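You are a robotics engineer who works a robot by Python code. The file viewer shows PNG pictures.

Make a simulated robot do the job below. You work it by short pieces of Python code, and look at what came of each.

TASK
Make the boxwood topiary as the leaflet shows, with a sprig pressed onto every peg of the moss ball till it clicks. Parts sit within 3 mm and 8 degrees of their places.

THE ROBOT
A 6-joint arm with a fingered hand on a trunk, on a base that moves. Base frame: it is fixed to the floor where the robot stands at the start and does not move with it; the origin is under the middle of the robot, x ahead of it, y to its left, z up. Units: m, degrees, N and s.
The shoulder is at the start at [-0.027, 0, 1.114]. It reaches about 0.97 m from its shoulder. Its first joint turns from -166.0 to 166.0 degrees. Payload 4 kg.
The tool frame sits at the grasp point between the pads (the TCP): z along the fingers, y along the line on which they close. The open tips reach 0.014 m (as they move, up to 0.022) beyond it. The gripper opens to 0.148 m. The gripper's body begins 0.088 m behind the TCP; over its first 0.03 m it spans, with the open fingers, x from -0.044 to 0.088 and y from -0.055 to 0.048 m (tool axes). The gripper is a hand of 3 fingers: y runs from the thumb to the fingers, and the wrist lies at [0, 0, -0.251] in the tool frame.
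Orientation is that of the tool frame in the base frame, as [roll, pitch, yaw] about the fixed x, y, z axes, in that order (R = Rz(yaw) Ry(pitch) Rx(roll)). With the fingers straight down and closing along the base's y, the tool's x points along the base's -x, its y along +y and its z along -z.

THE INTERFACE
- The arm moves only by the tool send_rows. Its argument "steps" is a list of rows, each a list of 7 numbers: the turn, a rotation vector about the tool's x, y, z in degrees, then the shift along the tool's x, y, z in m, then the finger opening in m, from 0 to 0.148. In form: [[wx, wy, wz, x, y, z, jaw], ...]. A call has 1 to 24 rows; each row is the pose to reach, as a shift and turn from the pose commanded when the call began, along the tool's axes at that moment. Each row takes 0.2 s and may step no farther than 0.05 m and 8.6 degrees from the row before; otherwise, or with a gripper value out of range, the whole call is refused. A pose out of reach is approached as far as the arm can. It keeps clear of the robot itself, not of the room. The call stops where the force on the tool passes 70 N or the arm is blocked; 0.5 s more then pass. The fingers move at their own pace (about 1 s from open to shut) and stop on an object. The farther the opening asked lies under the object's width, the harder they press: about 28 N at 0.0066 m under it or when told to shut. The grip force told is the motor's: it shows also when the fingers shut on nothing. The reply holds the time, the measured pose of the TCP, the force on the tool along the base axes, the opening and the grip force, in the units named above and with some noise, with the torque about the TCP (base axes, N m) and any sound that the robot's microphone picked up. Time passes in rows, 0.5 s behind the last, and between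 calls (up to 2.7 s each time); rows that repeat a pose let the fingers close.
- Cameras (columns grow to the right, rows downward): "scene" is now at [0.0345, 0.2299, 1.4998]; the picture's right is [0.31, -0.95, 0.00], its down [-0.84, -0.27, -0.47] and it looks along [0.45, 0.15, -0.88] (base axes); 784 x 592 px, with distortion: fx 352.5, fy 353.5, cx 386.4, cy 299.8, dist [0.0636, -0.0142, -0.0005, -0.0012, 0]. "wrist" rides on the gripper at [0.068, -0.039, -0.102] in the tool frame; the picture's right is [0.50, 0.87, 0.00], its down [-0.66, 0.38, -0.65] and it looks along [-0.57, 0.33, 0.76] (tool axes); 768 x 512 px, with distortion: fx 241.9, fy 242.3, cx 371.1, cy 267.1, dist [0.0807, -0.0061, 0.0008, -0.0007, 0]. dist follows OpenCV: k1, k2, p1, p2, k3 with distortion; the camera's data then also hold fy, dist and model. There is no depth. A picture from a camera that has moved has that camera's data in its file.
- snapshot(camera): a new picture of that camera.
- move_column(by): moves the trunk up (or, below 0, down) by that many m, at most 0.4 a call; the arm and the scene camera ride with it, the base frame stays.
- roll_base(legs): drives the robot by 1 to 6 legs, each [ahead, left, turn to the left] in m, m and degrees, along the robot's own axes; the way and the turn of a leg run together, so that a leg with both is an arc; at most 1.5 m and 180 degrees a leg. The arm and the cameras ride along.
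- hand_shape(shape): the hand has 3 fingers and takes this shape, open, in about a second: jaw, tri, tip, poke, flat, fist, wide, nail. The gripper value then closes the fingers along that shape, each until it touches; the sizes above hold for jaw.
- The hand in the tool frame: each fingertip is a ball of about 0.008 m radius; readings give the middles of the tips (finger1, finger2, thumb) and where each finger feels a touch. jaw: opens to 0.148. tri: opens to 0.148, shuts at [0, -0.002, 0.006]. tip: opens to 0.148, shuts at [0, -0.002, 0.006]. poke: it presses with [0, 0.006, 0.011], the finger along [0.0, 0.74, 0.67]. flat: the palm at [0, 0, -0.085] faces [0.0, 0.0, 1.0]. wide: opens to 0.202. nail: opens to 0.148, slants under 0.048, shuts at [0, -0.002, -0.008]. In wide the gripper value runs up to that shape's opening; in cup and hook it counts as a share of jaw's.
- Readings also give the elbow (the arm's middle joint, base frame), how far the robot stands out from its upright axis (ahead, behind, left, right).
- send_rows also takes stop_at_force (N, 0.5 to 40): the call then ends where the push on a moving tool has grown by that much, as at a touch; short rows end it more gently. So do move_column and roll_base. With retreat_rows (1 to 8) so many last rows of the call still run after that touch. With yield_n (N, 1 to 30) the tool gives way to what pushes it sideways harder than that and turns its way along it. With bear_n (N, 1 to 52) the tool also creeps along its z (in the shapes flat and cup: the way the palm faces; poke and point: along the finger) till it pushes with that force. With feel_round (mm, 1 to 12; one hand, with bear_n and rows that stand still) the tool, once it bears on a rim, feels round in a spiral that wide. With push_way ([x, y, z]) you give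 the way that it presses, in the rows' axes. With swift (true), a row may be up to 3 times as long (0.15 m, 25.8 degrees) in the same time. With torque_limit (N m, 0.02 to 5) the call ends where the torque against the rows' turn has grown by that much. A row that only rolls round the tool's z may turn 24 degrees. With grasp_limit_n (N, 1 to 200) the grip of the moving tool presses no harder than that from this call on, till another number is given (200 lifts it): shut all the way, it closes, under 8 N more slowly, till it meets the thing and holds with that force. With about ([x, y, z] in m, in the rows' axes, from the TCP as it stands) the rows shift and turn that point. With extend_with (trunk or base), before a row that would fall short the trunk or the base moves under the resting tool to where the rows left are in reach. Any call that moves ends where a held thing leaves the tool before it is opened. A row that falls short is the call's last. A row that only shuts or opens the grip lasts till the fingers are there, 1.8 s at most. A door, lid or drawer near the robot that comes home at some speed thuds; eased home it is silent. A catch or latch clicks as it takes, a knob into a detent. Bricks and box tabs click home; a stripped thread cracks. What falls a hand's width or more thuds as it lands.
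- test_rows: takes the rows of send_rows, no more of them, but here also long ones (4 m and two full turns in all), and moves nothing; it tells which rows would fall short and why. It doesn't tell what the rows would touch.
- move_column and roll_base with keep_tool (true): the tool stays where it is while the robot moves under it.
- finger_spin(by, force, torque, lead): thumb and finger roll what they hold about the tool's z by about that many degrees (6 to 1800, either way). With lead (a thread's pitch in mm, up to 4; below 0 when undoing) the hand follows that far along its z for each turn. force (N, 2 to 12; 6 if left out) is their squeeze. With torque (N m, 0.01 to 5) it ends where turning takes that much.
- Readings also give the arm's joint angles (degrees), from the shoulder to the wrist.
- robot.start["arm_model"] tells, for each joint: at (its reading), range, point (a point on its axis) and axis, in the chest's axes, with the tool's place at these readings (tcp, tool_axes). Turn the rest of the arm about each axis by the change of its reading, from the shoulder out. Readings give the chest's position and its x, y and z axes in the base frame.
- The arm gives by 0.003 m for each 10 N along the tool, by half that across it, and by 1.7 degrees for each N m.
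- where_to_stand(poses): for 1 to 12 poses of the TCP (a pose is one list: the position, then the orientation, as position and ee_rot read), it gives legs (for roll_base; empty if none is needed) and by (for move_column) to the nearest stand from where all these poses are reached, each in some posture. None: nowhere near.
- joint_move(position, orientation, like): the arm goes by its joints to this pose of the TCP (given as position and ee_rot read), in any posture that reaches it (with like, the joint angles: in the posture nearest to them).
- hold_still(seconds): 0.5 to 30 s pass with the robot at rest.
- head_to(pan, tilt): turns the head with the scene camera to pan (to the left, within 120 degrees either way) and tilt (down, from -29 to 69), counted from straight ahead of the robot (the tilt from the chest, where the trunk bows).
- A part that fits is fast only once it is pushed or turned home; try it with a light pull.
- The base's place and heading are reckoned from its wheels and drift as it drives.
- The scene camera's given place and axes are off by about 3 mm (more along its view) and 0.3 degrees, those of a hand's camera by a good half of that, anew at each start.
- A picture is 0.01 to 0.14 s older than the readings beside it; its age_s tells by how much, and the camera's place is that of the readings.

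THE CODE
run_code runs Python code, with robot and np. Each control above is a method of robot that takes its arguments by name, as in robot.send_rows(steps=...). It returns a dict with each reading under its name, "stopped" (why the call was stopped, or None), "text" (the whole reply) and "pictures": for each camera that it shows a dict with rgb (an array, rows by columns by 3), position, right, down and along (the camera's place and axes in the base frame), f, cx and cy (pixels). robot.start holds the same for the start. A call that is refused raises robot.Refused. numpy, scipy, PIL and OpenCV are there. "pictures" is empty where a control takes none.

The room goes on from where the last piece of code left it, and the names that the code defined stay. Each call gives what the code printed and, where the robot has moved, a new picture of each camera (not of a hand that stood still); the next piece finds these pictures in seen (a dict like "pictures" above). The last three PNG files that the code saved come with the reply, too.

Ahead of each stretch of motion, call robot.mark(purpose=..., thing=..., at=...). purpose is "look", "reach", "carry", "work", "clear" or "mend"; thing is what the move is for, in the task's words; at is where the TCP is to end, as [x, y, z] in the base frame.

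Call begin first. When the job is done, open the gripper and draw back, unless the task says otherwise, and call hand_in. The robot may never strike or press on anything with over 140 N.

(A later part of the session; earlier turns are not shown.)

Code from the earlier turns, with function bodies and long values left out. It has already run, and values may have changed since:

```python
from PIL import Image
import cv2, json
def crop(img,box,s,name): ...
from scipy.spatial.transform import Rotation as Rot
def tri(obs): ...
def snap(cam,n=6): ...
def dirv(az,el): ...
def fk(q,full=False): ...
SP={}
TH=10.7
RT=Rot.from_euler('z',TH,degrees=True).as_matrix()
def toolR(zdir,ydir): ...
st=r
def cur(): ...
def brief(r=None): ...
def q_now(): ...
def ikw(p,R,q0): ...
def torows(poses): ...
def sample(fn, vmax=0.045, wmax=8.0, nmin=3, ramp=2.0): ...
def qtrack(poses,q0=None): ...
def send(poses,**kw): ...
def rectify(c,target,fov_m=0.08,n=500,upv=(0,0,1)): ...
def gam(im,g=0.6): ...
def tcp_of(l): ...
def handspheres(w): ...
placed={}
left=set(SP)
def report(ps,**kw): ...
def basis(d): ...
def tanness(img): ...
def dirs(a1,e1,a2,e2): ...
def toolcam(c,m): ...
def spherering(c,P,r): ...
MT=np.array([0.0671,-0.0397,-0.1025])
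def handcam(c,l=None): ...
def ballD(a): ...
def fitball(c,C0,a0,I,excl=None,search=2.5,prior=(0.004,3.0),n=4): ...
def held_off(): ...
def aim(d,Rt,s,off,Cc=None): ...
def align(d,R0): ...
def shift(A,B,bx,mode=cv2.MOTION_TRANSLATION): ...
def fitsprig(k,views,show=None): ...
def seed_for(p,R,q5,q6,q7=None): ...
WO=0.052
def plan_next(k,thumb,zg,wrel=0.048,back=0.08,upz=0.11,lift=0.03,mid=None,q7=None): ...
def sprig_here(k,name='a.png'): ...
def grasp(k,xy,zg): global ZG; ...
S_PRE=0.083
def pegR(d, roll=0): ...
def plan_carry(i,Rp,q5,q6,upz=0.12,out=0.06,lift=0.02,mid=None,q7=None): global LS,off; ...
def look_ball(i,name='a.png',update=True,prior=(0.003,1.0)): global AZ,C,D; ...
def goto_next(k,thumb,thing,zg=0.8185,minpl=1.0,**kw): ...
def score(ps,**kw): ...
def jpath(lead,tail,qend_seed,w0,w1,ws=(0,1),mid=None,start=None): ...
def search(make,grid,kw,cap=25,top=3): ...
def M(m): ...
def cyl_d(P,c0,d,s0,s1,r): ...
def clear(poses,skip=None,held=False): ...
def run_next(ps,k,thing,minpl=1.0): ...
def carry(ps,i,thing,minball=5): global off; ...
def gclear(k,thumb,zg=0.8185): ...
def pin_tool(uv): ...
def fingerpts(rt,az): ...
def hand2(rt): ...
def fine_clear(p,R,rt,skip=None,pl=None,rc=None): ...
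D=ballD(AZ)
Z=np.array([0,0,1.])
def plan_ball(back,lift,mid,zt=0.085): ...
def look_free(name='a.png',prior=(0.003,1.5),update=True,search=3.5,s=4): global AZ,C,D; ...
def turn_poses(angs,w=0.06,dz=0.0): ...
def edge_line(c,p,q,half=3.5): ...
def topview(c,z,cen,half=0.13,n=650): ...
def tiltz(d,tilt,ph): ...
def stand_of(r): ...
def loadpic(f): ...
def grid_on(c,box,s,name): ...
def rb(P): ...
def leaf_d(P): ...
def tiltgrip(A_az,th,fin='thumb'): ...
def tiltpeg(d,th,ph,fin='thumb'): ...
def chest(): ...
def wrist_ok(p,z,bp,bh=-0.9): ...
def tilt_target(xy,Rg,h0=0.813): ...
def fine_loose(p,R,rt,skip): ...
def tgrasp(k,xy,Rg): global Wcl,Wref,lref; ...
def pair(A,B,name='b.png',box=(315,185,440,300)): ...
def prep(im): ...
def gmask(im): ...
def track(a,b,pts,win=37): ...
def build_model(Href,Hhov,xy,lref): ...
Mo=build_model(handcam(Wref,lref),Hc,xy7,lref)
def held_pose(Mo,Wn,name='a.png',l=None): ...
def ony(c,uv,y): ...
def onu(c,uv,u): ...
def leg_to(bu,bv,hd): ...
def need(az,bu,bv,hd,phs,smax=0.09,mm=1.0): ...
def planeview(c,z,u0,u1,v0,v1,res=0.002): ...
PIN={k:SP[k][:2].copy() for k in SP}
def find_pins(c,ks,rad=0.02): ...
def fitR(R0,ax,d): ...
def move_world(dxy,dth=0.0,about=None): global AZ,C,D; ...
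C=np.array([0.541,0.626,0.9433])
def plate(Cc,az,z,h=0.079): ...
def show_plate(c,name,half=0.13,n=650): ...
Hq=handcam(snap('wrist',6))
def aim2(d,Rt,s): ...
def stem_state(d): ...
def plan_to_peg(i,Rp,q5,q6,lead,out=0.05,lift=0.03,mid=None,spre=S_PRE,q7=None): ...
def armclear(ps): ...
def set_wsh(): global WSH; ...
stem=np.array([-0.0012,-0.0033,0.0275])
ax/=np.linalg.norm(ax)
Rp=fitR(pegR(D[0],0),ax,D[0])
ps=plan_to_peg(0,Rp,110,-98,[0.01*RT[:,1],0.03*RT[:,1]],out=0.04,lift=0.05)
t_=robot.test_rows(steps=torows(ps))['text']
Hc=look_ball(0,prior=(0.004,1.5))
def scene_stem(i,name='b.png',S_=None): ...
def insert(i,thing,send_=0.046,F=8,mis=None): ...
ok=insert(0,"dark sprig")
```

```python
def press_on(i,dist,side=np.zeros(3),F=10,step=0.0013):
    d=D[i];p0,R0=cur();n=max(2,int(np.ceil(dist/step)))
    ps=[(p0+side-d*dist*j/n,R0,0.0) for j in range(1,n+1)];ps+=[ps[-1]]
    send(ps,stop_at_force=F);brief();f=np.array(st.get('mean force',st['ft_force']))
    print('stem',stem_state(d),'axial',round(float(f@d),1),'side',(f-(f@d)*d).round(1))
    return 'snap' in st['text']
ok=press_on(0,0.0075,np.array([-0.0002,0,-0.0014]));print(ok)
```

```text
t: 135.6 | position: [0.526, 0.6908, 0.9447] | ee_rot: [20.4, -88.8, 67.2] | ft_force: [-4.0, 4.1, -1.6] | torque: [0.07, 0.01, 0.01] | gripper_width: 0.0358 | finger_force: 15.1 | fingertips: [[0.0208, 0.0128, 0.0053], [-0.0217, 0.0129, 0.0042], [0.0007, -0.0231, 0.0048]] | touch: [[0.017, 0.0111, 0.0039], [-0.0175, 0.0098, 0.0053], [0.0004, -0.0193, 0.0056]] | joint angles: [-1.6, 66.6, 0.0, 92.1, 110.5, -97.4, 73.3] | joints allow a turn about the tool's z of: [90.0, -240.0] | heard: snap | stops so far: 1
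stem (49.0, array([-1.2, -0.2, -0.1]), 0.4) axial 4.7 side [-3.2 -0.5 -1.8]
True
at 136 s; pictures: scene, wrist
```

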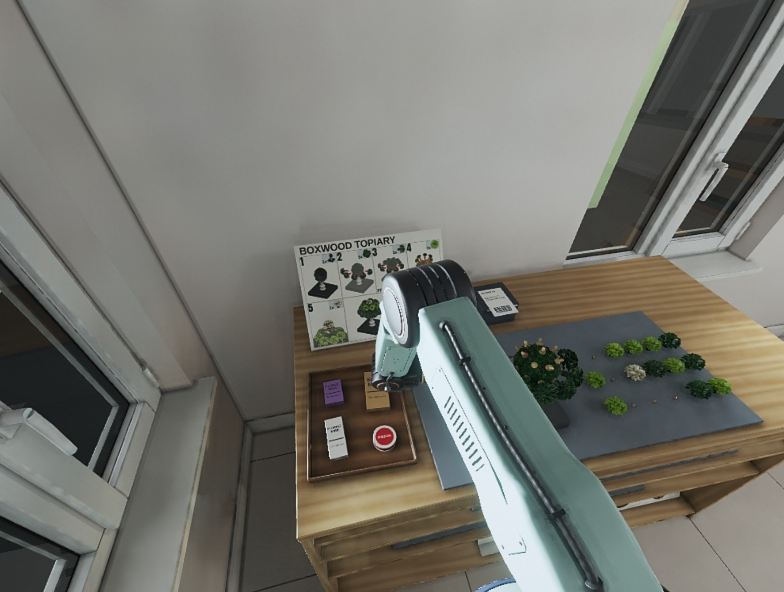

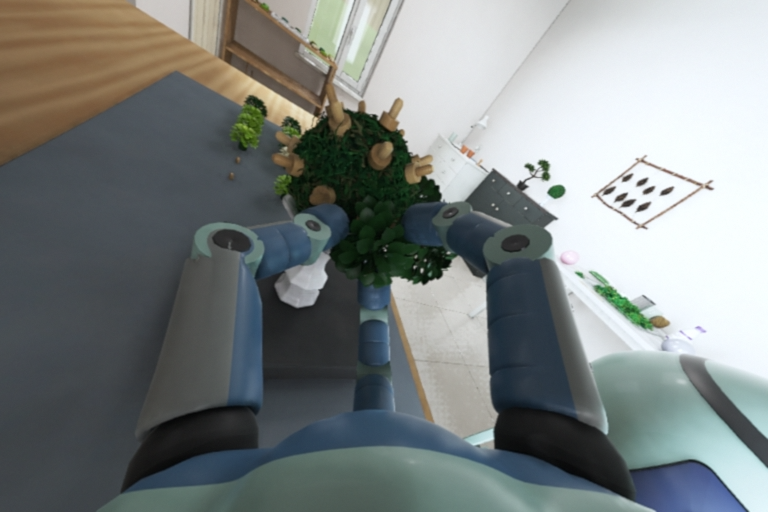

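```python
placed[0]=C+0.073*D[0]
# carry the last ball fix over to the loose sprigs
for k_ in SP: SP[k_]=SP[k_]+[-0.001,0.0005,0];PIN[k_]=PIN[k_]+[-0.001,0.0005]
set_wsh()
def steepgrip(A_az,th):
    a=dirv(A_az+TH,0);z=-(np.cos(np.radians(th))*Z+np.sin(np.radians(th))*a)
    return toolR(z,a)@Rot.from_euler('z',270-150,degrees=True).as_matrix()
EB=np.array([np.cos(np.radians(150)),np.sin(np.radians(150)),0])   # towards the high finger, tool frame
def steep_target(xy,Rg,th,H=0.8235,dl=0.0022):
    h0=H-0.0195*np.tan(np.radians(th));g=np.array([-0.0006,0.0009,0.0055])-dl*EB
    return np.r_[xy,h0]-Rg@g
k=(2,4);STH=34
for A in(125,135,145):
    Rg=steepgrip(A,STH);tg=steep_target(SP[k][:2],Rg,STH)
    print(A,(Rg@EB).round(2),[tuple(map(float,fine_loose(tg+dz*Z,Rg,0.0335,k))) for dz in(0,0.01,0.02,0.04)],clear([(tg,Rg,WO)],skip=k).round(0),seed_for(tg,Rg,0,30).round(0))
def peg_steep(i,axx,ph):
    # hand leans off the peg's axis towards ph (0 = up)
    d=D[i];th=np.degrees(np.arccos(-axx[2]));z=tiltz(d,th,ph);zt=np.array([0,0,1.])
    F=lambda a,b:np.array([a,np.cross(a,b)/np.linalg.norm(np.cross(a,b)),np.cross(a,np.cross(a,b))/np.linalg.norm(np.cross(a,b))]).T
    return F(d,z)@F(axx,zt).T
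Rg=steepgrip(135,STH);tg=steep_target(SP[k][:2],Rg,STH);ax_=Rg.T@Z;stem_=Rg.T@(np.r_[SP[k][:2],0.7889]-tg);print(ax_,stem_)
for ph in(30,40,50,60):
    Rp=peg_steep(8,ax_,ph);p=C+0.05*D[8]-Rp@stem_
    print(ph,fine_clear(p,Rp,0.0273,8),fine_clear(p,Rp,0.032,8),[seed_for(p+s*D[8],Rp,a_,b_).round(0) for s in(0,0.028) for a_,b_ in((-50,110),(130,-110))],clear([(p,Rp,WO)]).round(0))
```

```text
125 [ 0.59 -0.58  0.56] [(10.8, 3.3, 5.8), (15.7, 4.0, 15.8), (23.3, 4.0, 25.8), (33.8, 13.2, 45.8)] [[245. 217.  10.   5.]] [ 69.  71.  63.  33.  12. -96.]
135 [ 0.68 -0.47  0.56] [(15.3, 3.3, 5.8), (19.5, 4.0, 15.8), (24.6, 4.0, 25.8), (28.9, 13.2, 45.8)] [[267. 239.  15.   5.]] [  71.   72.   61.   48.   18. -120.]
145 [ 0.76 -0.34  0.56] [(19.0, 3.3, 5.8), (19.0, 4.0, 15.8), (19.0, 4.0, 25.8), (24.2, 13.2, 45.8)] [[290. 263.  18.   5.]] [  73.   74.   57.   51.   26. -132.]
[-0.4843  0.2796 -0.829 ] [ 0.0117 -0.0062  0.0233]
30 (np.float64(8.7), np.float64(29.4)) (np.float64(5.8), np.float64(25.9)) [array([ 15.,  73.,  43., -38., 106., -64.]), array([  15.,   73.,   43.,  142., -106.,  116.]), array([ 14.,  86.,  16., -41., 117., -73.]), array([  14.,   86.,   16.,  139., -118.,  107.])] [[  2.  23. 230. 122.]]
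40 (np.float64(9.4), np.float64(29.9)) (np.float64(7.8), np.float64(26.5)) [array([ 13.,  73.,  46., -42., 105., -54.]), array([  13.,   73.,   46.,  138., -105.,  126.]), array([ 12.,  82.,  27., -44., 113., -61.]), array([  12.,   82.,   27.,  136., -113.,  119.])] [[  2.  24. 228. 125.]]
50 (np.float64(11.2), np.float64(31.2)) (np.float64(10.1), np.float64(28.3)) [array([ 12.,  74.,  48., -46., 105., -44.]), array([  12.,   74.,   48.,  134., -105.,  136.]), array([ 11.,  82.,  30., -48., 112., -51.]), array([  11.,   82.,   30.,  132., -112.,  129.])] [[  2.  26. 227. 128.]]
60 (np.float64(14.2), np.float64(33.4)) (np.float64(13.7), np.float64(31.0)) [array([ 11.,  75.,  48., -50., 106., -35.]), array([  11.,   75.,   48.,  130., -106.,  145.]), array([ 10.,  83.,  31., -53., 113., -43.]), array([  10.,   83.,   31.,  127., -113.,  137.])] [[  2.  29. 227. 122.]]
at 136 s; pictures: none, as the robot has not moved
```

```python
def plan_to_hover(i,tg,Rg,q5,q6,back=0.06,lift=0.05,mid=None,upz=0.13,wrel=0.047,wmax=8.0,vmax=0.04,q7=None):
    p0,R0=cur();d=D[i]
    fn=jpath([(p0+0.035*d,R0),(p0+back*d+lift*Z,R0)],[(tg+upz*Z,Rg),(tg+0.04*Z,Rg),(tg,Rg)],seed_for(tg,Rg,q5,q6,q7),wrel,WO,ws=(0.3,0.9),mid=M(mid))
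    return [(p0,R0,wrel)]+sample(fn,vmax=vmax,wmax=wmax)
hov=tg+0.04*Z
o=search(lambda mid,lift,upz:plan_to_hover(0,hov,Rg,48,18,lift=lift,mid=mid,upz=upz,wmax=11,vmax=0.055),dict(mid=[(0.65,0.55,1.25),(0.6,0.5,1.2),(0.65,0.65,1.2),(0.65,0.55,1.35)],lift=(0.08,0.14),upz=(0.15,0.22)),dict(skip=k),cap=22)
report(o[3],skip=k);print(armclear(o[3]).min(0))
```

```text
6.6 {'mid': (0.65, 0.55, 1.25), 'lift': 0.08, 'upz': 0.15} {'n': 22.0, 'jm': 17.1, 'step': 11.5, 'ball': 25.0, 'pl': 11.0, 'sp': 28.0, 'err': 0.0}
6.6 {'mid': (0.65, 0.55, 1.25), 'lift': 0.08, 'upz': 0.22} {'n': 22.0, 'jm': 17.2, 'step': 11.7, 'ball': 28.0, 'pl': 13.0, 'sp': 28.0, 'err': 0.0}
6.6 {'mid': (0.65, 0.55, 1.25), 'lift': 0.14, 'upz': 0.15} {'n': 22.0, 'jm': 17.0, 'step': 11.4, 'ball': 29.0, 'pl': 24.0, 'sp': 28.0, 'err': 0.0}
[[  -2   67   92  110  -98   73    0    4    1  274   88]
 [  -3   65   93  111  -98   72    0   18   -3  291   97]
 [  -4   60   99  110  -95   66    0   28    1  306  127]
 [  -4   53  106  107  -90   57    0   29   11  313  160]
 [  -3   46  113  103  -83   48    0   29   29  312  190]
 [   0   39  119   99  -77   39    0   31   43  307  213]
 [   4   33  123   94  -69   28    0   28   54  299  223]
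 [   9   27  126   89  -62   17    0   27   57  288  232]
 [  16   23  128   84  -53    6    0   27   63  273  237]
 [  23   21  129   78  -45   -6    0   25   70  256  240]
 [  30   20  128   73  -37  -17    0   30   66  238  240]
 [  37   20  125   68  -29  -28    0   46   60  220  238]
 [  43   22  122   64  -22  -39    0   72   61  202  233]
 [  49   25  118   59  -14  -49    0   78   83  188  224]
 [  54   28  112   55   -8  -59    0   89   89  176  212]
 [  58   33  106   51   -1  -69    0  111   95  165  198]
 [  62   38   99   48    5  -79    0  142  118  159  181]
 [  65   44   91   45   11  -89    0  181  154  137  160]
 [  68   51   81   42   16  -99    0  226  199  108  132]
 [  70   60   71   41   20 -108    0  272  245   72   94]
 [  71   65   65   42   20 -114    0  282  255   40   63]
 [  71   68   64   44   20 -116    0  277  250   28   45]]
[208. 150.  50.]
at 136 s; pictures: none, as the robot has not moved
```

```python
def plan_to_hover(i,tg,Rg,q5,q6,back=0.06,lift=0.05,mid=None,upz=0.13,wrel=0.047,wmax=8.0,vmax=0.04,q7=None,dret=None):
    p0,R0=cur();d=D[i] if dret is None else dret;p1=p0+0.022*d;q1,e=ikw(p1,R0,q_now())
    fn=jpath([(p1+0.025*d,R0),(p1+(back-0.02)*d+lift*Z,R0)],[(tg+upz*Z,Rg),(tg+0.04*Z,Rg),(tg,Rg)],seed_for(tg,Rg,q5,q6,q7),wrel,WO,ws=(0.3,0.9),mid=M(mid),start=(p1,R0,q1))
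    return [(p0,R0,wrel),(p0+0.008*d,R0,wrel),(p1,R0,wrel)]+sample(fn,vmax=vmax,wmax=wmax,ramp=1.5)
ps=plan_to_hover(0,hov,Rg,48,18,lift=0.12,mid=(0.65,0.55,1.27),upz=0.17,wmax=11,vmax=0.055)
print(score(ps,skip=k),[tuple(map(float,fine_clear(p,R,w/2+0.008))) for p,R,w in ps[:8]],armclear(ps).min(0))
print(robot.test_rows(steps=torows(ps))['text'].split('\n')[0])
assert len(ps)<=24
robot.mark(purpose="reach",thing="dark sprig for the left rear peg",at=[float(v) for v in tg])
send(ps,swift=True);brief()
new,Hc=sprig_here(k)
gone=[k_ for k_ in SP if k_ not in left]
print({k_:((v-PIN[k_])*1000).round(1).tolist() for k_,v in find_pins(Hc,gone).items()})
```

```text
{'n': 24, 'jm': np.float64(16.4), 'step': np.float64(11.2), 'ball': 24, 'pl': 12, 'sp': 28, 'err': np.float64(0.0)} [(6.1, 2.0), (14.1, 2.0), (27.7, 5.3), (38.0, 13.0), (41.2, 15.4), (50.4, 29.6), (48.2, 51.0), (50.9, 68.6)] [208. 166.  50.]
would fall short: row 19, 23 (row 19: the arm can't take that pose from this posture; short by 0.041 m and 11.0 degrees; another posture of the arm reaches the last pose; with extend_with the robot looks for a place from which the rows are in reach)
t: 141.3 | position: [0.5469, 0.3381, 1.0339] | ee_rot: [141.9, 14.8, 63.3] | ft_force: [0.7, 0.7, 0.7] | torque: [0.01, 0.0, -0.02] | gripper_width: 0.0519 | finger_force: 0.0 | fingertips: [[0.0277, 0.0165, 0.0044], [-0.0297, 0.0154, 0.0048], [-0.0001, -0.0327, 0.0055]] | joint angles: [58.8, 31.3, 0.0, 106.3, 40.4, 0.1, -58.8] | out of reach, approached as far as the arm can: row 19 (row 19: the arm can't take that pose from this posture; short by 0.043 m and 11.0 degrees) | joints allow a turn about the tool's z of: [350.0, -310.0] | stops so far: 1
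(2, 4) moved [-3.7 -1. ] [62]
{(2, 2): [-2.9, -1.5], (2, 3): [-3.6, -0.9]}
at 141 s; pictures: scene, wrist, a.png
```

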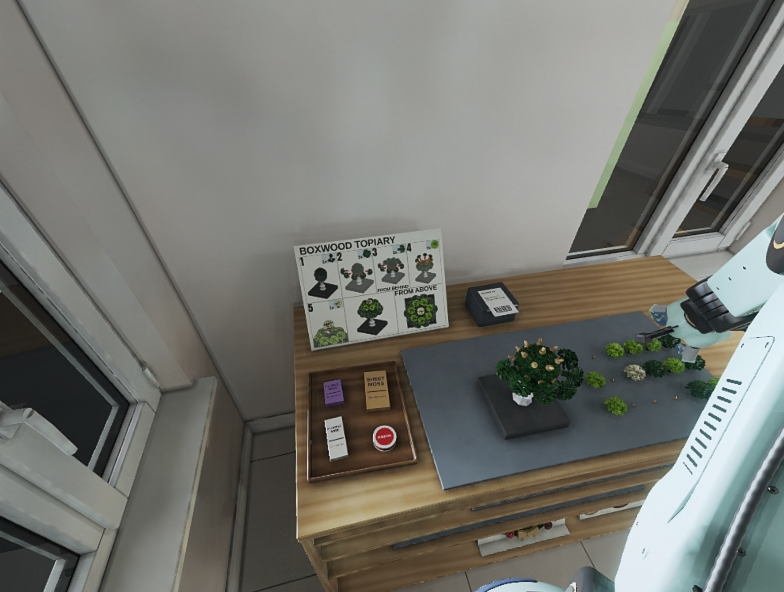

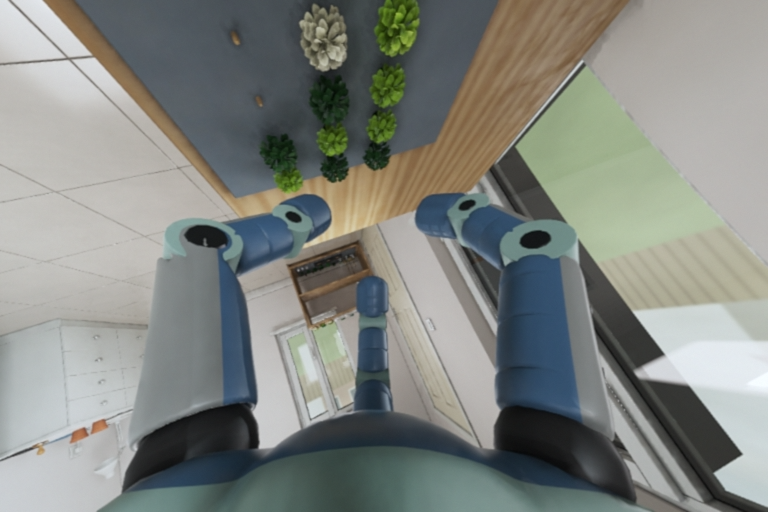

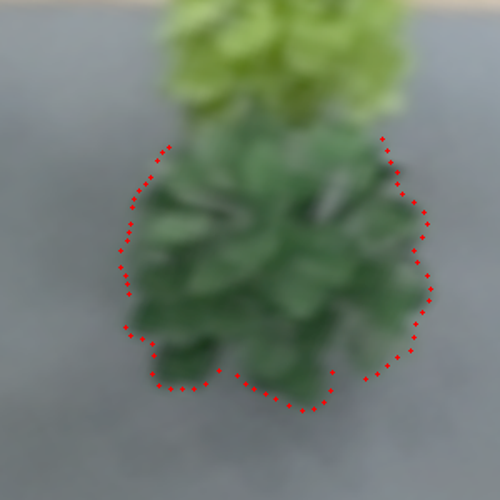

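```python
for k_ in SP: SP[k_]=SP[k_]+[-0.0033,-0.0011,0];PIN[k_]=PIN[k_]+[-0.0033,-0.0011]
def tested(ps):
    t_=robot.test_rows(steps=torows(ps))['text'].split('\n')[0];print(t_);return t_.startswith('every')
tg=steep_target(SP[k][:2],Rg,STH);hov=tg+0.04*Z
p0,R0=cur()
fn=jpath([],[(hov+0.12*Z,Rg),(hov+0.04*Z,Rg),(hov,Rg)],seed_for(hov,Rg,48,18),WO,WO)
ps=sample(fn,vmax=0.04);report(ps,skip=k)
if tested(ps):
    robot.mark(purpose="reach",thing="dark sprig for the left rear peg",at=[float(v) for v in tg])
    send(ps);brief();new,Hc=sprig_here(k)
    print({k_:((v-PIN[k_])*1000).round(1).tolist() for k_,v in find_pins(Hc,gone).items()})
```

```text
[[  60   32  104   22    2  -44    0  129  113  180  210]
 [  61   35  100   23    5  -50    0  143  123  180  205]
 [  63   39   95   25    9  -61    0  167  142  171  195]
 [  65   43   89   28   13  -72    0  193  167  157  182]
 [  67   47   83   30   16  -83    0  221  194  141  166]
 [  69   53   76   33   19  -94    0  251  224  117  144]
 [  71   58   71   37   21 -105    0  277  250   90  115]
 [  71   63   66   41   21 -112    0  289  264   55   81]
 [  71   66   65   43   20 -116    0  283  256   35   57]
 [  71   67   64   45   20 -117    0  279  252   28   45]]
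every row is in reach
t: 143.7 | position: [0.5497, 0.1744, 0.8544] | ee_rot: [161.4, 29.0, 110.4] | ft_force: [0.3, 0.2, -0.4] | torque: [-0.02, 0.02, 0.01] | gripper_width: 0.0538 | finger_force: 0.0 | fingertips: [[0.0294, 0.0169, 0.006], [-0.0302, 0.0168, 0.0053], [0.0004, -0.0335, 0.0061]] | joint angles: [71.3, 67.1, 0.0, 65.0, 45.5, 19.1, -117.8] | joints allow a turn about the tool's z of: [290.0, -50.0] | stops so far: 1
(2, 4) moved [-0.9 -0.8] [57]
{(2, 3): [0.1, 0.3]}
at 144 s; pictures: scene, wrist, a.png
```

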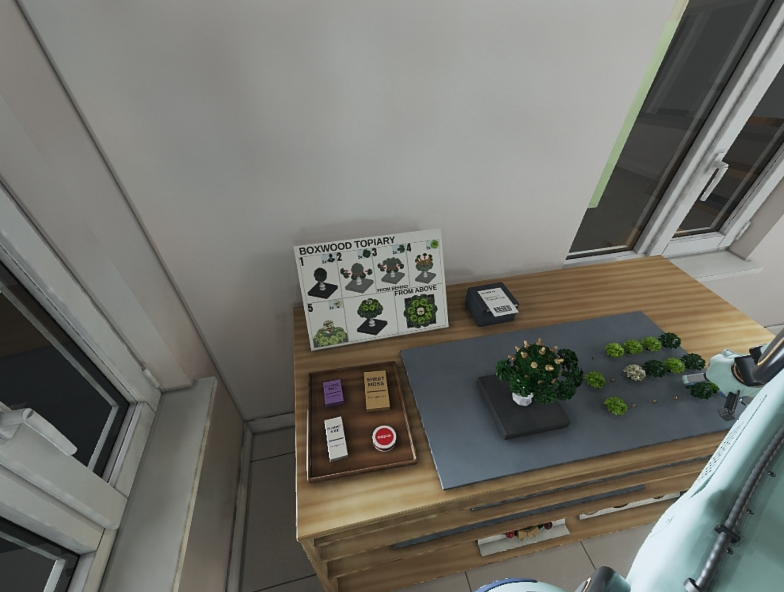

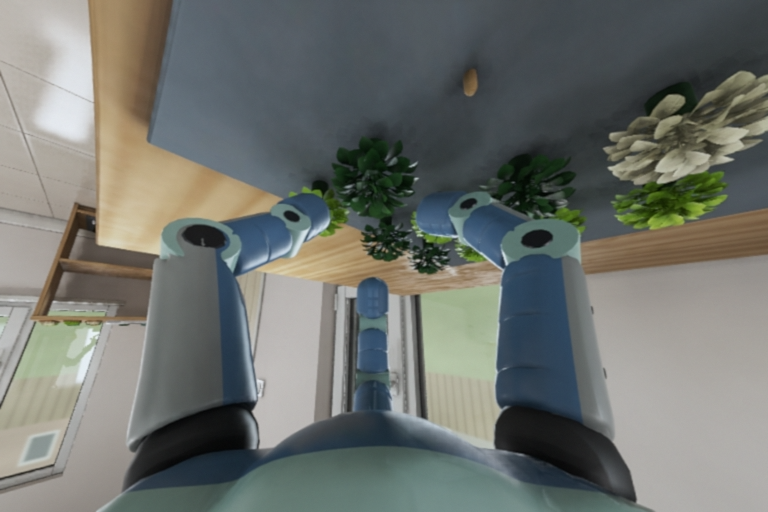

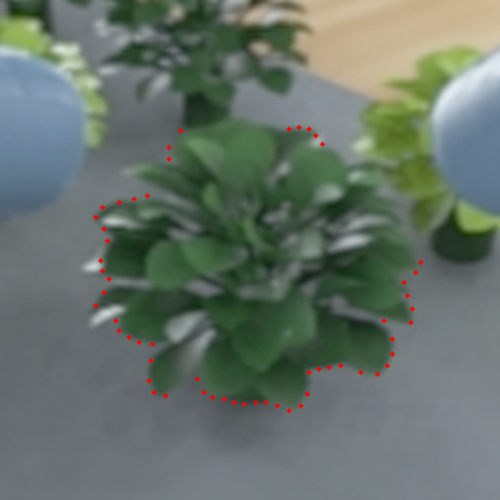

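```python
xy8=SP[k][:2]+0.3*(new-SP[k][:2])
tg=steep_target(xy8,Rg,STH);p0,R0=cur()
send([(np.r_[tg[:2],p0[2]+(tg[2]-p0[2])*f],Rg,WO) for f in(0.25,0.55,0.8,0.94,1.0)]);brief()
Wref=snap('wrist',8);lref=st;Hr=handcam(Wref)
def side_view(c,base,axis,name='a.png',g=0.45,n=800,fov=0.07,marks=True):
    im,T,U=rectify(c,base+0.018*axis,fov,n,upv=axis);im=gam(im,g).copy();e1,e2=basis(axis);A=np.linspace(0,2*np.pi,40)
    if marks:
      for h,r_,cl_ in[(0,0.0057,(255,0,0)),(0.012,0.0057,(255,0,0)),(0.012,0.0195,(0,255,255)),(0.0346,0.0195,(0,255,255))]:
        cv2.polylines(im,[np.round(T(base+h*axis+r_*(np.outer(np.cos(A),e1)+np.outer(np.sin(A),e2)))*16).astype(np.int32)],True,cl_,1,cv2.LINE_AA,4)
    if name: Image.fromarray(im).save(name)
    return im,T,U
side_view(Hr,np.r_[xy8,0.7885],Z);print(st['position']-tg)
```

```text
t: 145.1 | position: [0.5491, 0.1748, 0.8162] | ee_rot: [161.4, 29.1, 111.0] | ft_force: [-0.2, 0.8, 0.6] | torque: [-0.02, 0.0, 0.01] | gripper_width: 0.0538 | finger_force: 0.2 | fingertips: [[0.0294, 0.0169, 0.006], [-0.0302, 0.0168, 0.0053], [0.0004, -0.0335, 0.0061]] | joint angles: [71.1, 71.8, 0.0, 62.2, 49.8, 18.0, -122.6] | joints allow a turn about the tool's z of: [290.0, -50.0] | stops so far: 1
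[-0.0006  0.0001  0.0006]
at 145 s; pictures: scene, wrist, a.png
```

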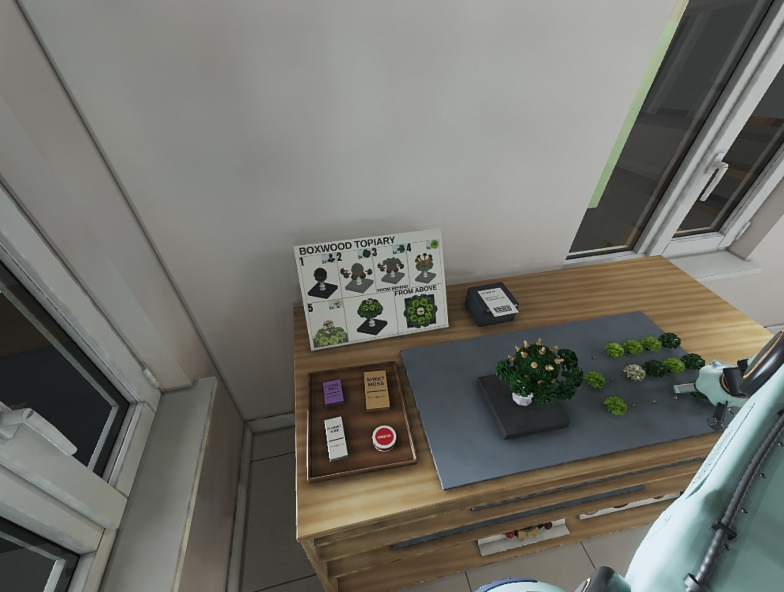

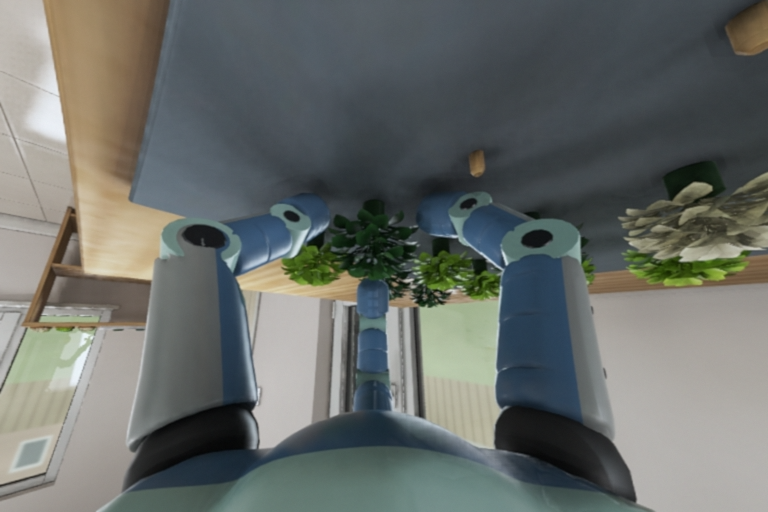

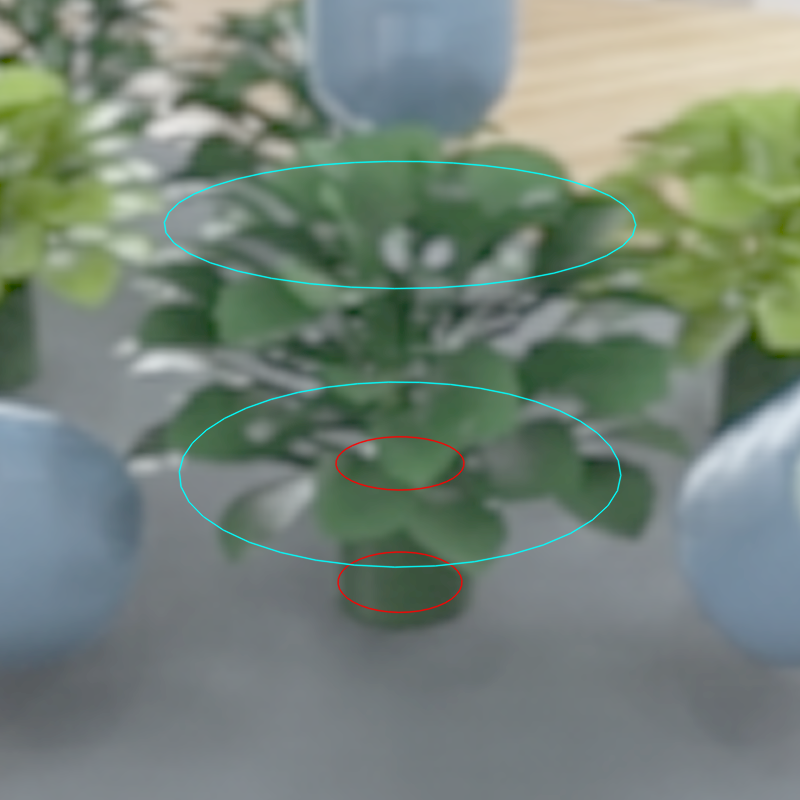

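```python
def pin_uv(c,k_):
    P=np.r_[PIN[k_],0.7915];im,T,U=rectify(c,P,0.024,480);f=cv2.GaussianBlur(im.astype(np.float32),(0,0),2);m=((f[...,0]-f[...,2])/(f.sum(2)/3+15)>0.17)
    ys,xs=np.nonzero(m);im=gam(im).copy()
    for z in(0.788,0.798): cv2.drawMarker(im,tuple(T(np.r_[PIN[k_],z])[0].astype(int).tolist()),(255,0,0),cv2.MARKER_CROSS,16,1)
    return U(xs.mean(),ys.mean()),U(xs.mean(),ys.max()),U(xs.mean(),ys.min()),im
pa,pb=pin_uv(Hc,(2,3)),pin_uv(Hr,(2,3))
for j in range(3): print(tri([(Hc,pa[j]),(Hr,pb[j])]),PIN[2,3])
Image.fromarray(np.hstack([pa[3],pb[3]])).save('b.png')
print((Hr['position']-Hc['position']),Wref['position']-Hr['position'])
```

```text
(array([0.5426, 0.2298, 0.7908]), [array([-0.4,  0.2]), array([ 0.5, -0.1])]) [0.542  0.2297]
(array([0.5404, 0.2301, 0.7865]), [array([-0.5,  0.2]), array([ 0.5, -0.2])]) [0.542  0.2297]
(array([0.544 , 0.2296, 0.7959]), [array([-0.4,  0.2]), array([ 0.5, -0.1])]) [0.542  0.2297]
[-0.0013 -0.0006 -0.0384] [0.0015 0.0015 0.    ]
at 145 s; pictures: b.png
```

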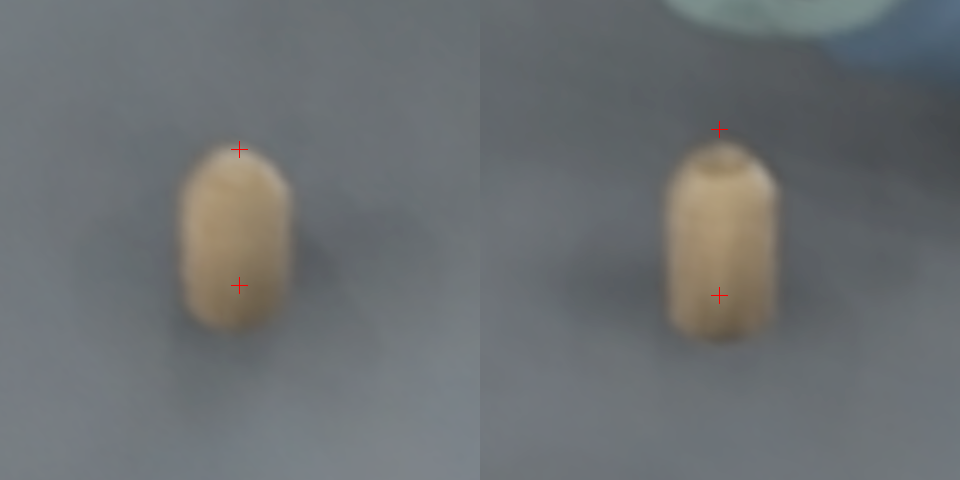

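```python
p0,R0=cur()
send([(p0-0.0022*Z,R0,WO),(p0-0.0022*Z,R0,0.0)],grasp_limit_n=4);brief();left.discard(k)
Wcl=snap('wrist',8);p,Rr=cur();base=np.r_[xy8,0.787]
print('tips',[(p+Rr@np.array(t)-base).round(4).tolist() for t in st['fingertips']]);print('touch',[(p+Rr@np.array(t)-base).round(4).tolist() if t is not None else None for t in st['touch']])
Image.fromarray(np.hstack([side_view(Hr,base,Z,None,n=640)[0],side_view(handcam(Wcl),base,Z,None,n=640)[0]])).save('a.png')
```

```text
t: 146.4 | position: [0.5503, 0.176, 0.8153] | ee_rot: [161.4, 29.1, 111.0] | ft_force: [0.1, -0.5, 0.4] | torque: [-0.02, 0.02, 0.01] | gripper_width: 0.0391 | finger_force: 3.6 | fingertips: [[0.022, 0.0128, 0.005], [-0.0246, 0.0143, 0.0061], [-0.0004, -0.0257, 0.0054]] | touch: [[0.0167, 0.011, 0.0039], [-0.0194, 0.011, 0.0059], [-0.0022, -0.0197, 0.0039]] | joint angles: [71.1, 72.0, 0.0, 62.0, 50.0, 17.9, -122.8] | joints allow a turn about the tool's z of: [290.0, -50.0] | stops so far: 1
tips [[0.0046, 0.0246, 0.017], [0.021, -0.0131, 0.0392], [-0.0201, -0.0125, 0.0169]]
touch [[0.0043, 0.0197, 0.02], [0.0165, -0.0103, 0.0359], [-0.0153, -0.0106, 0.0206]]
at 146 s; pictures: scene, wrist, a.png
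```

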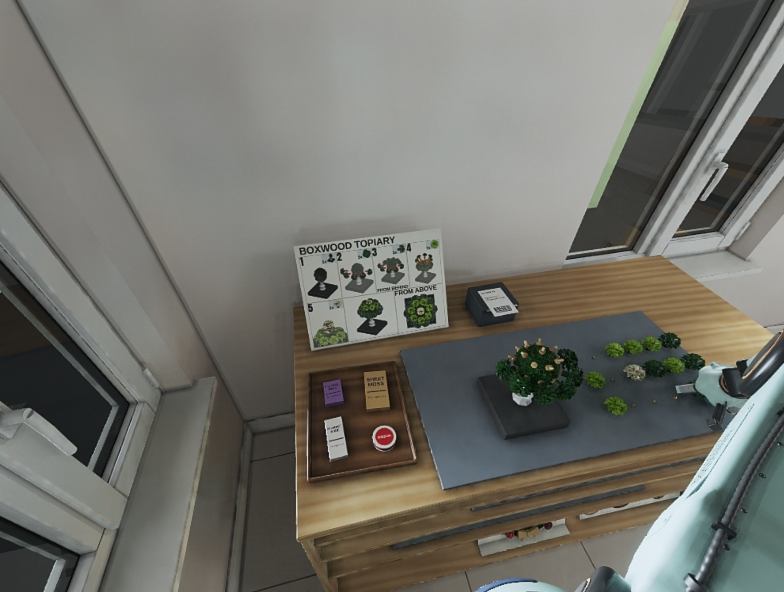

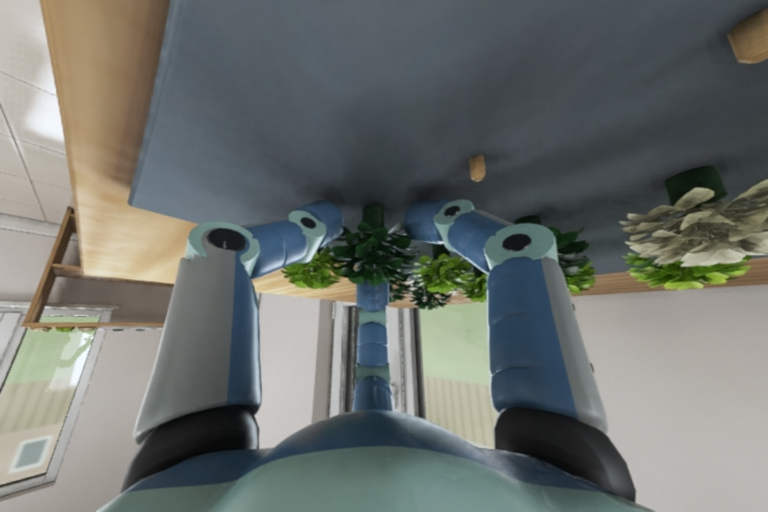

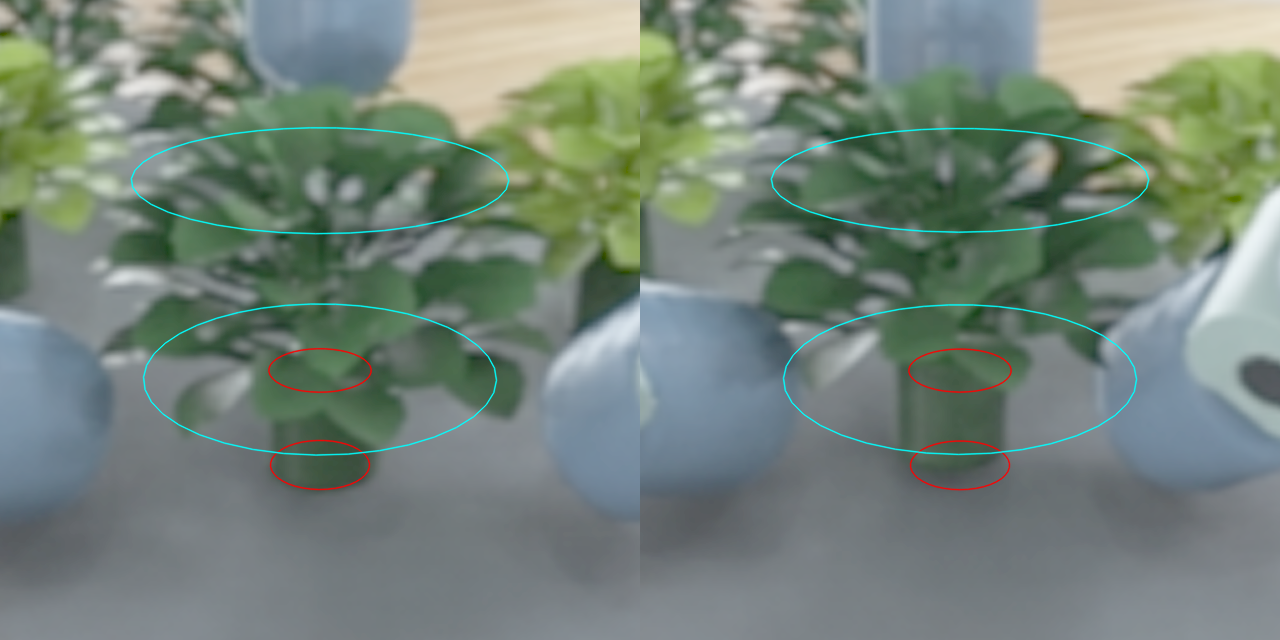

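```python
Mo=build_model(Hr,Hc,xy8,lref);p_,R_=tcp_of(lref);Mo['stem']=R_.T@(base-p_);Mo['cen']=R_.T@(base+0.022*Z-p_);print(Mo['stem'],Mo['ax'])
p0,R0=cur();lcl=st
robot.mark(purpose="carry",thing="dark sprig for the left rear peg",at=[float(v) for v in C+0.078*D[8]])
send([(p0+z*Z,R0,0.0) for z in(0.001,0.004,0.012,0.028,0.045,0.055)],grasp_limit_n=15);brief()
Wl=snap('wrist',8);tc=toolcam(Wl,MT)
Image.fromarray(np.hstack([side_view(toolcam(c,MT),Mo['stem'],Mo['ax'],None,n=640)[0] for c in(Wcl,Wl)])).save('a.png')
```

```text
model 9 of 177 median res [0.5 0. ] z pct [0.8023 0.8079 0.8166]
[ 0.0127 -0.0064  0.0256] [-0.4863  0.2787 -0.8281]
t: 147.8 | position: [0.5481, 0.1736, 0.8309] | ee_rot: [161.4, 29.1, 111.0] | ft_force: [-0.2, -0.9, -0.2] | torque: [0.0, 0.03, 0.01] | gripper_width: 0.0111 | finger_force: 0.0 | fingertips: [[0.012, 0.007, 0.0055], [-0.0134, 0.0079, 0.0062], [0.0004, -0.0135, 0.0061]] | joint angles: [71.2, 69.9, 0.0, 63.6, 48.8, 18.4, -121.6] | joints allow a turn about the tool's z of: [290.0, -50.0] | stops so far: 1 | stopped in row 5: the held thing left the tool; the commanded pose is now the measured one
at 149 s; pictures: scene, wrist, a.png
```

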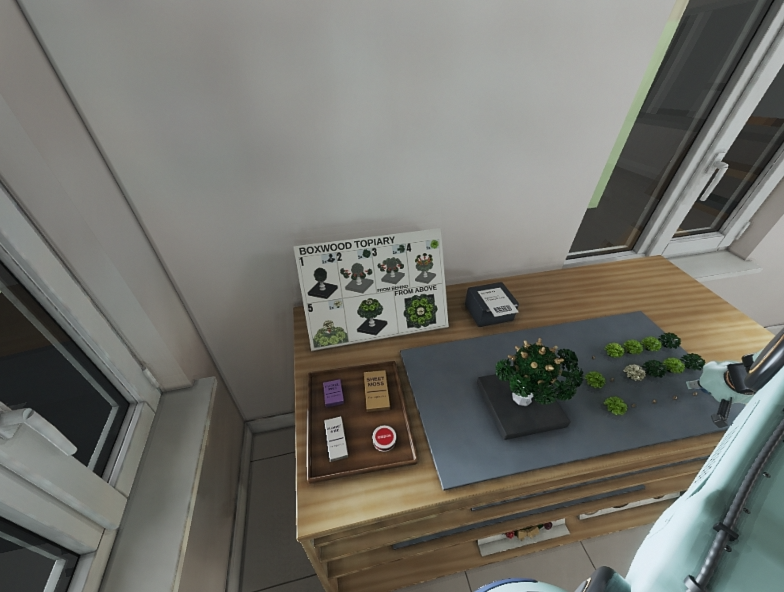

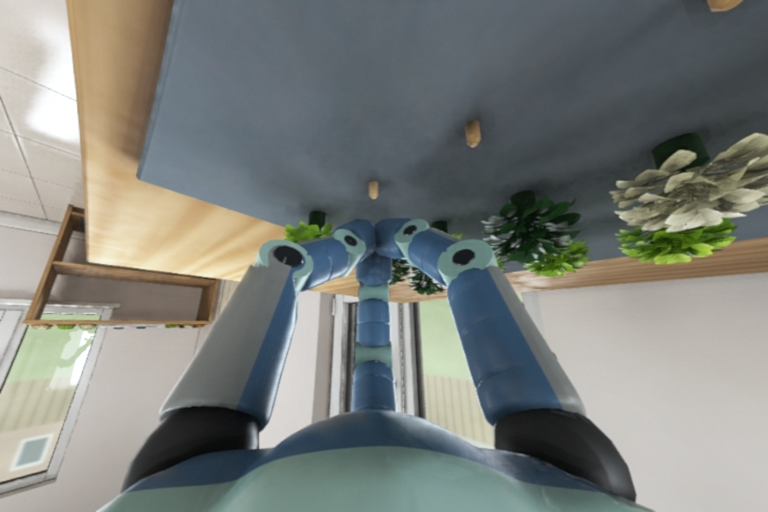

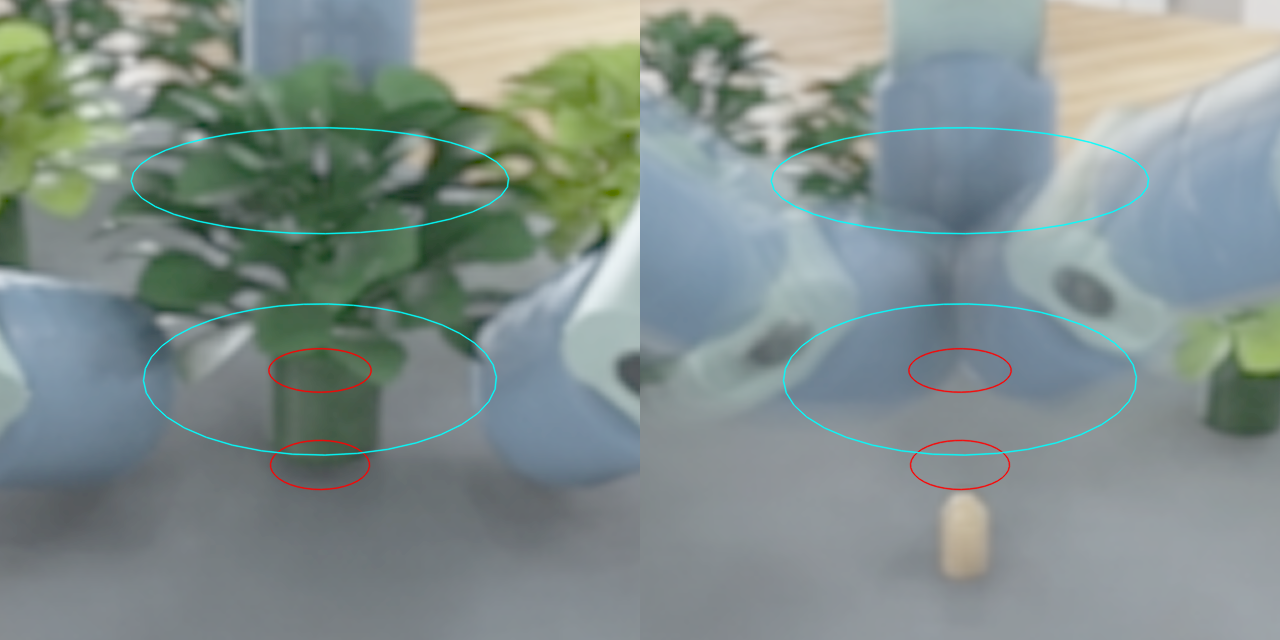

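```python
print(st['text'])
Sx=snap('scene',8);Wx=snap('wrist',8)
crop(gam(Sx['rgb'],0.7),(540,240,784,470),5,'a.png');crop(gam(Wx['rgb'],0.6),(230,160,620,340),3.4,'b.png');crop(gam(Wx['rgb'],0.7),(0,0,768,512),1.6,'c.png')
```

```text
t: 147.8
position: [0.5481, 0.1736, 0.8309]
ee_rot: [161.4, 29.1, 111.0]
ft_force: [-0.2, -0.9, -0.2]
torque: [0.0, 0.03, 0.01]
gripper_width: 0.0111
finger_force: 0.0
shape: jaw
fingertips: [[0.012, 0.007, 0.0055], [-0.0134, 0.0079, 0.0062], [0.0004, -0.0135, 0.0061]]
joint angles: [71.2, 69.9, 0.0, 63.6, 48.8, 18.4, -121.6]
elbow: [0.2815, 0.4828, 1.2534]
joints allow a turn about the tool's z of: [290.0, -50.0]
trunk travel left (down, up): [-0.317, 0.0]
robot x, y, heading: [0.0663, 0.7738, 17.6]
stands out: [0.306, 0.26, 0.357, 0.748]
chest position: [0.0324, 0.7643, 1.1712]
chest axes: [[0.9511, 0.3015, -0.0667], [-0.3022, 0.9532, 0.0001], [0.0637, 0.0201, 0.9978]]
head pan, tilt: [-20.0, 42.0]
stops so far: 1
stopped in row 5: the held thing left the tool; the commanded pose is now the measured one
at 155 s; pictures: a.png, b.png, c.png
```

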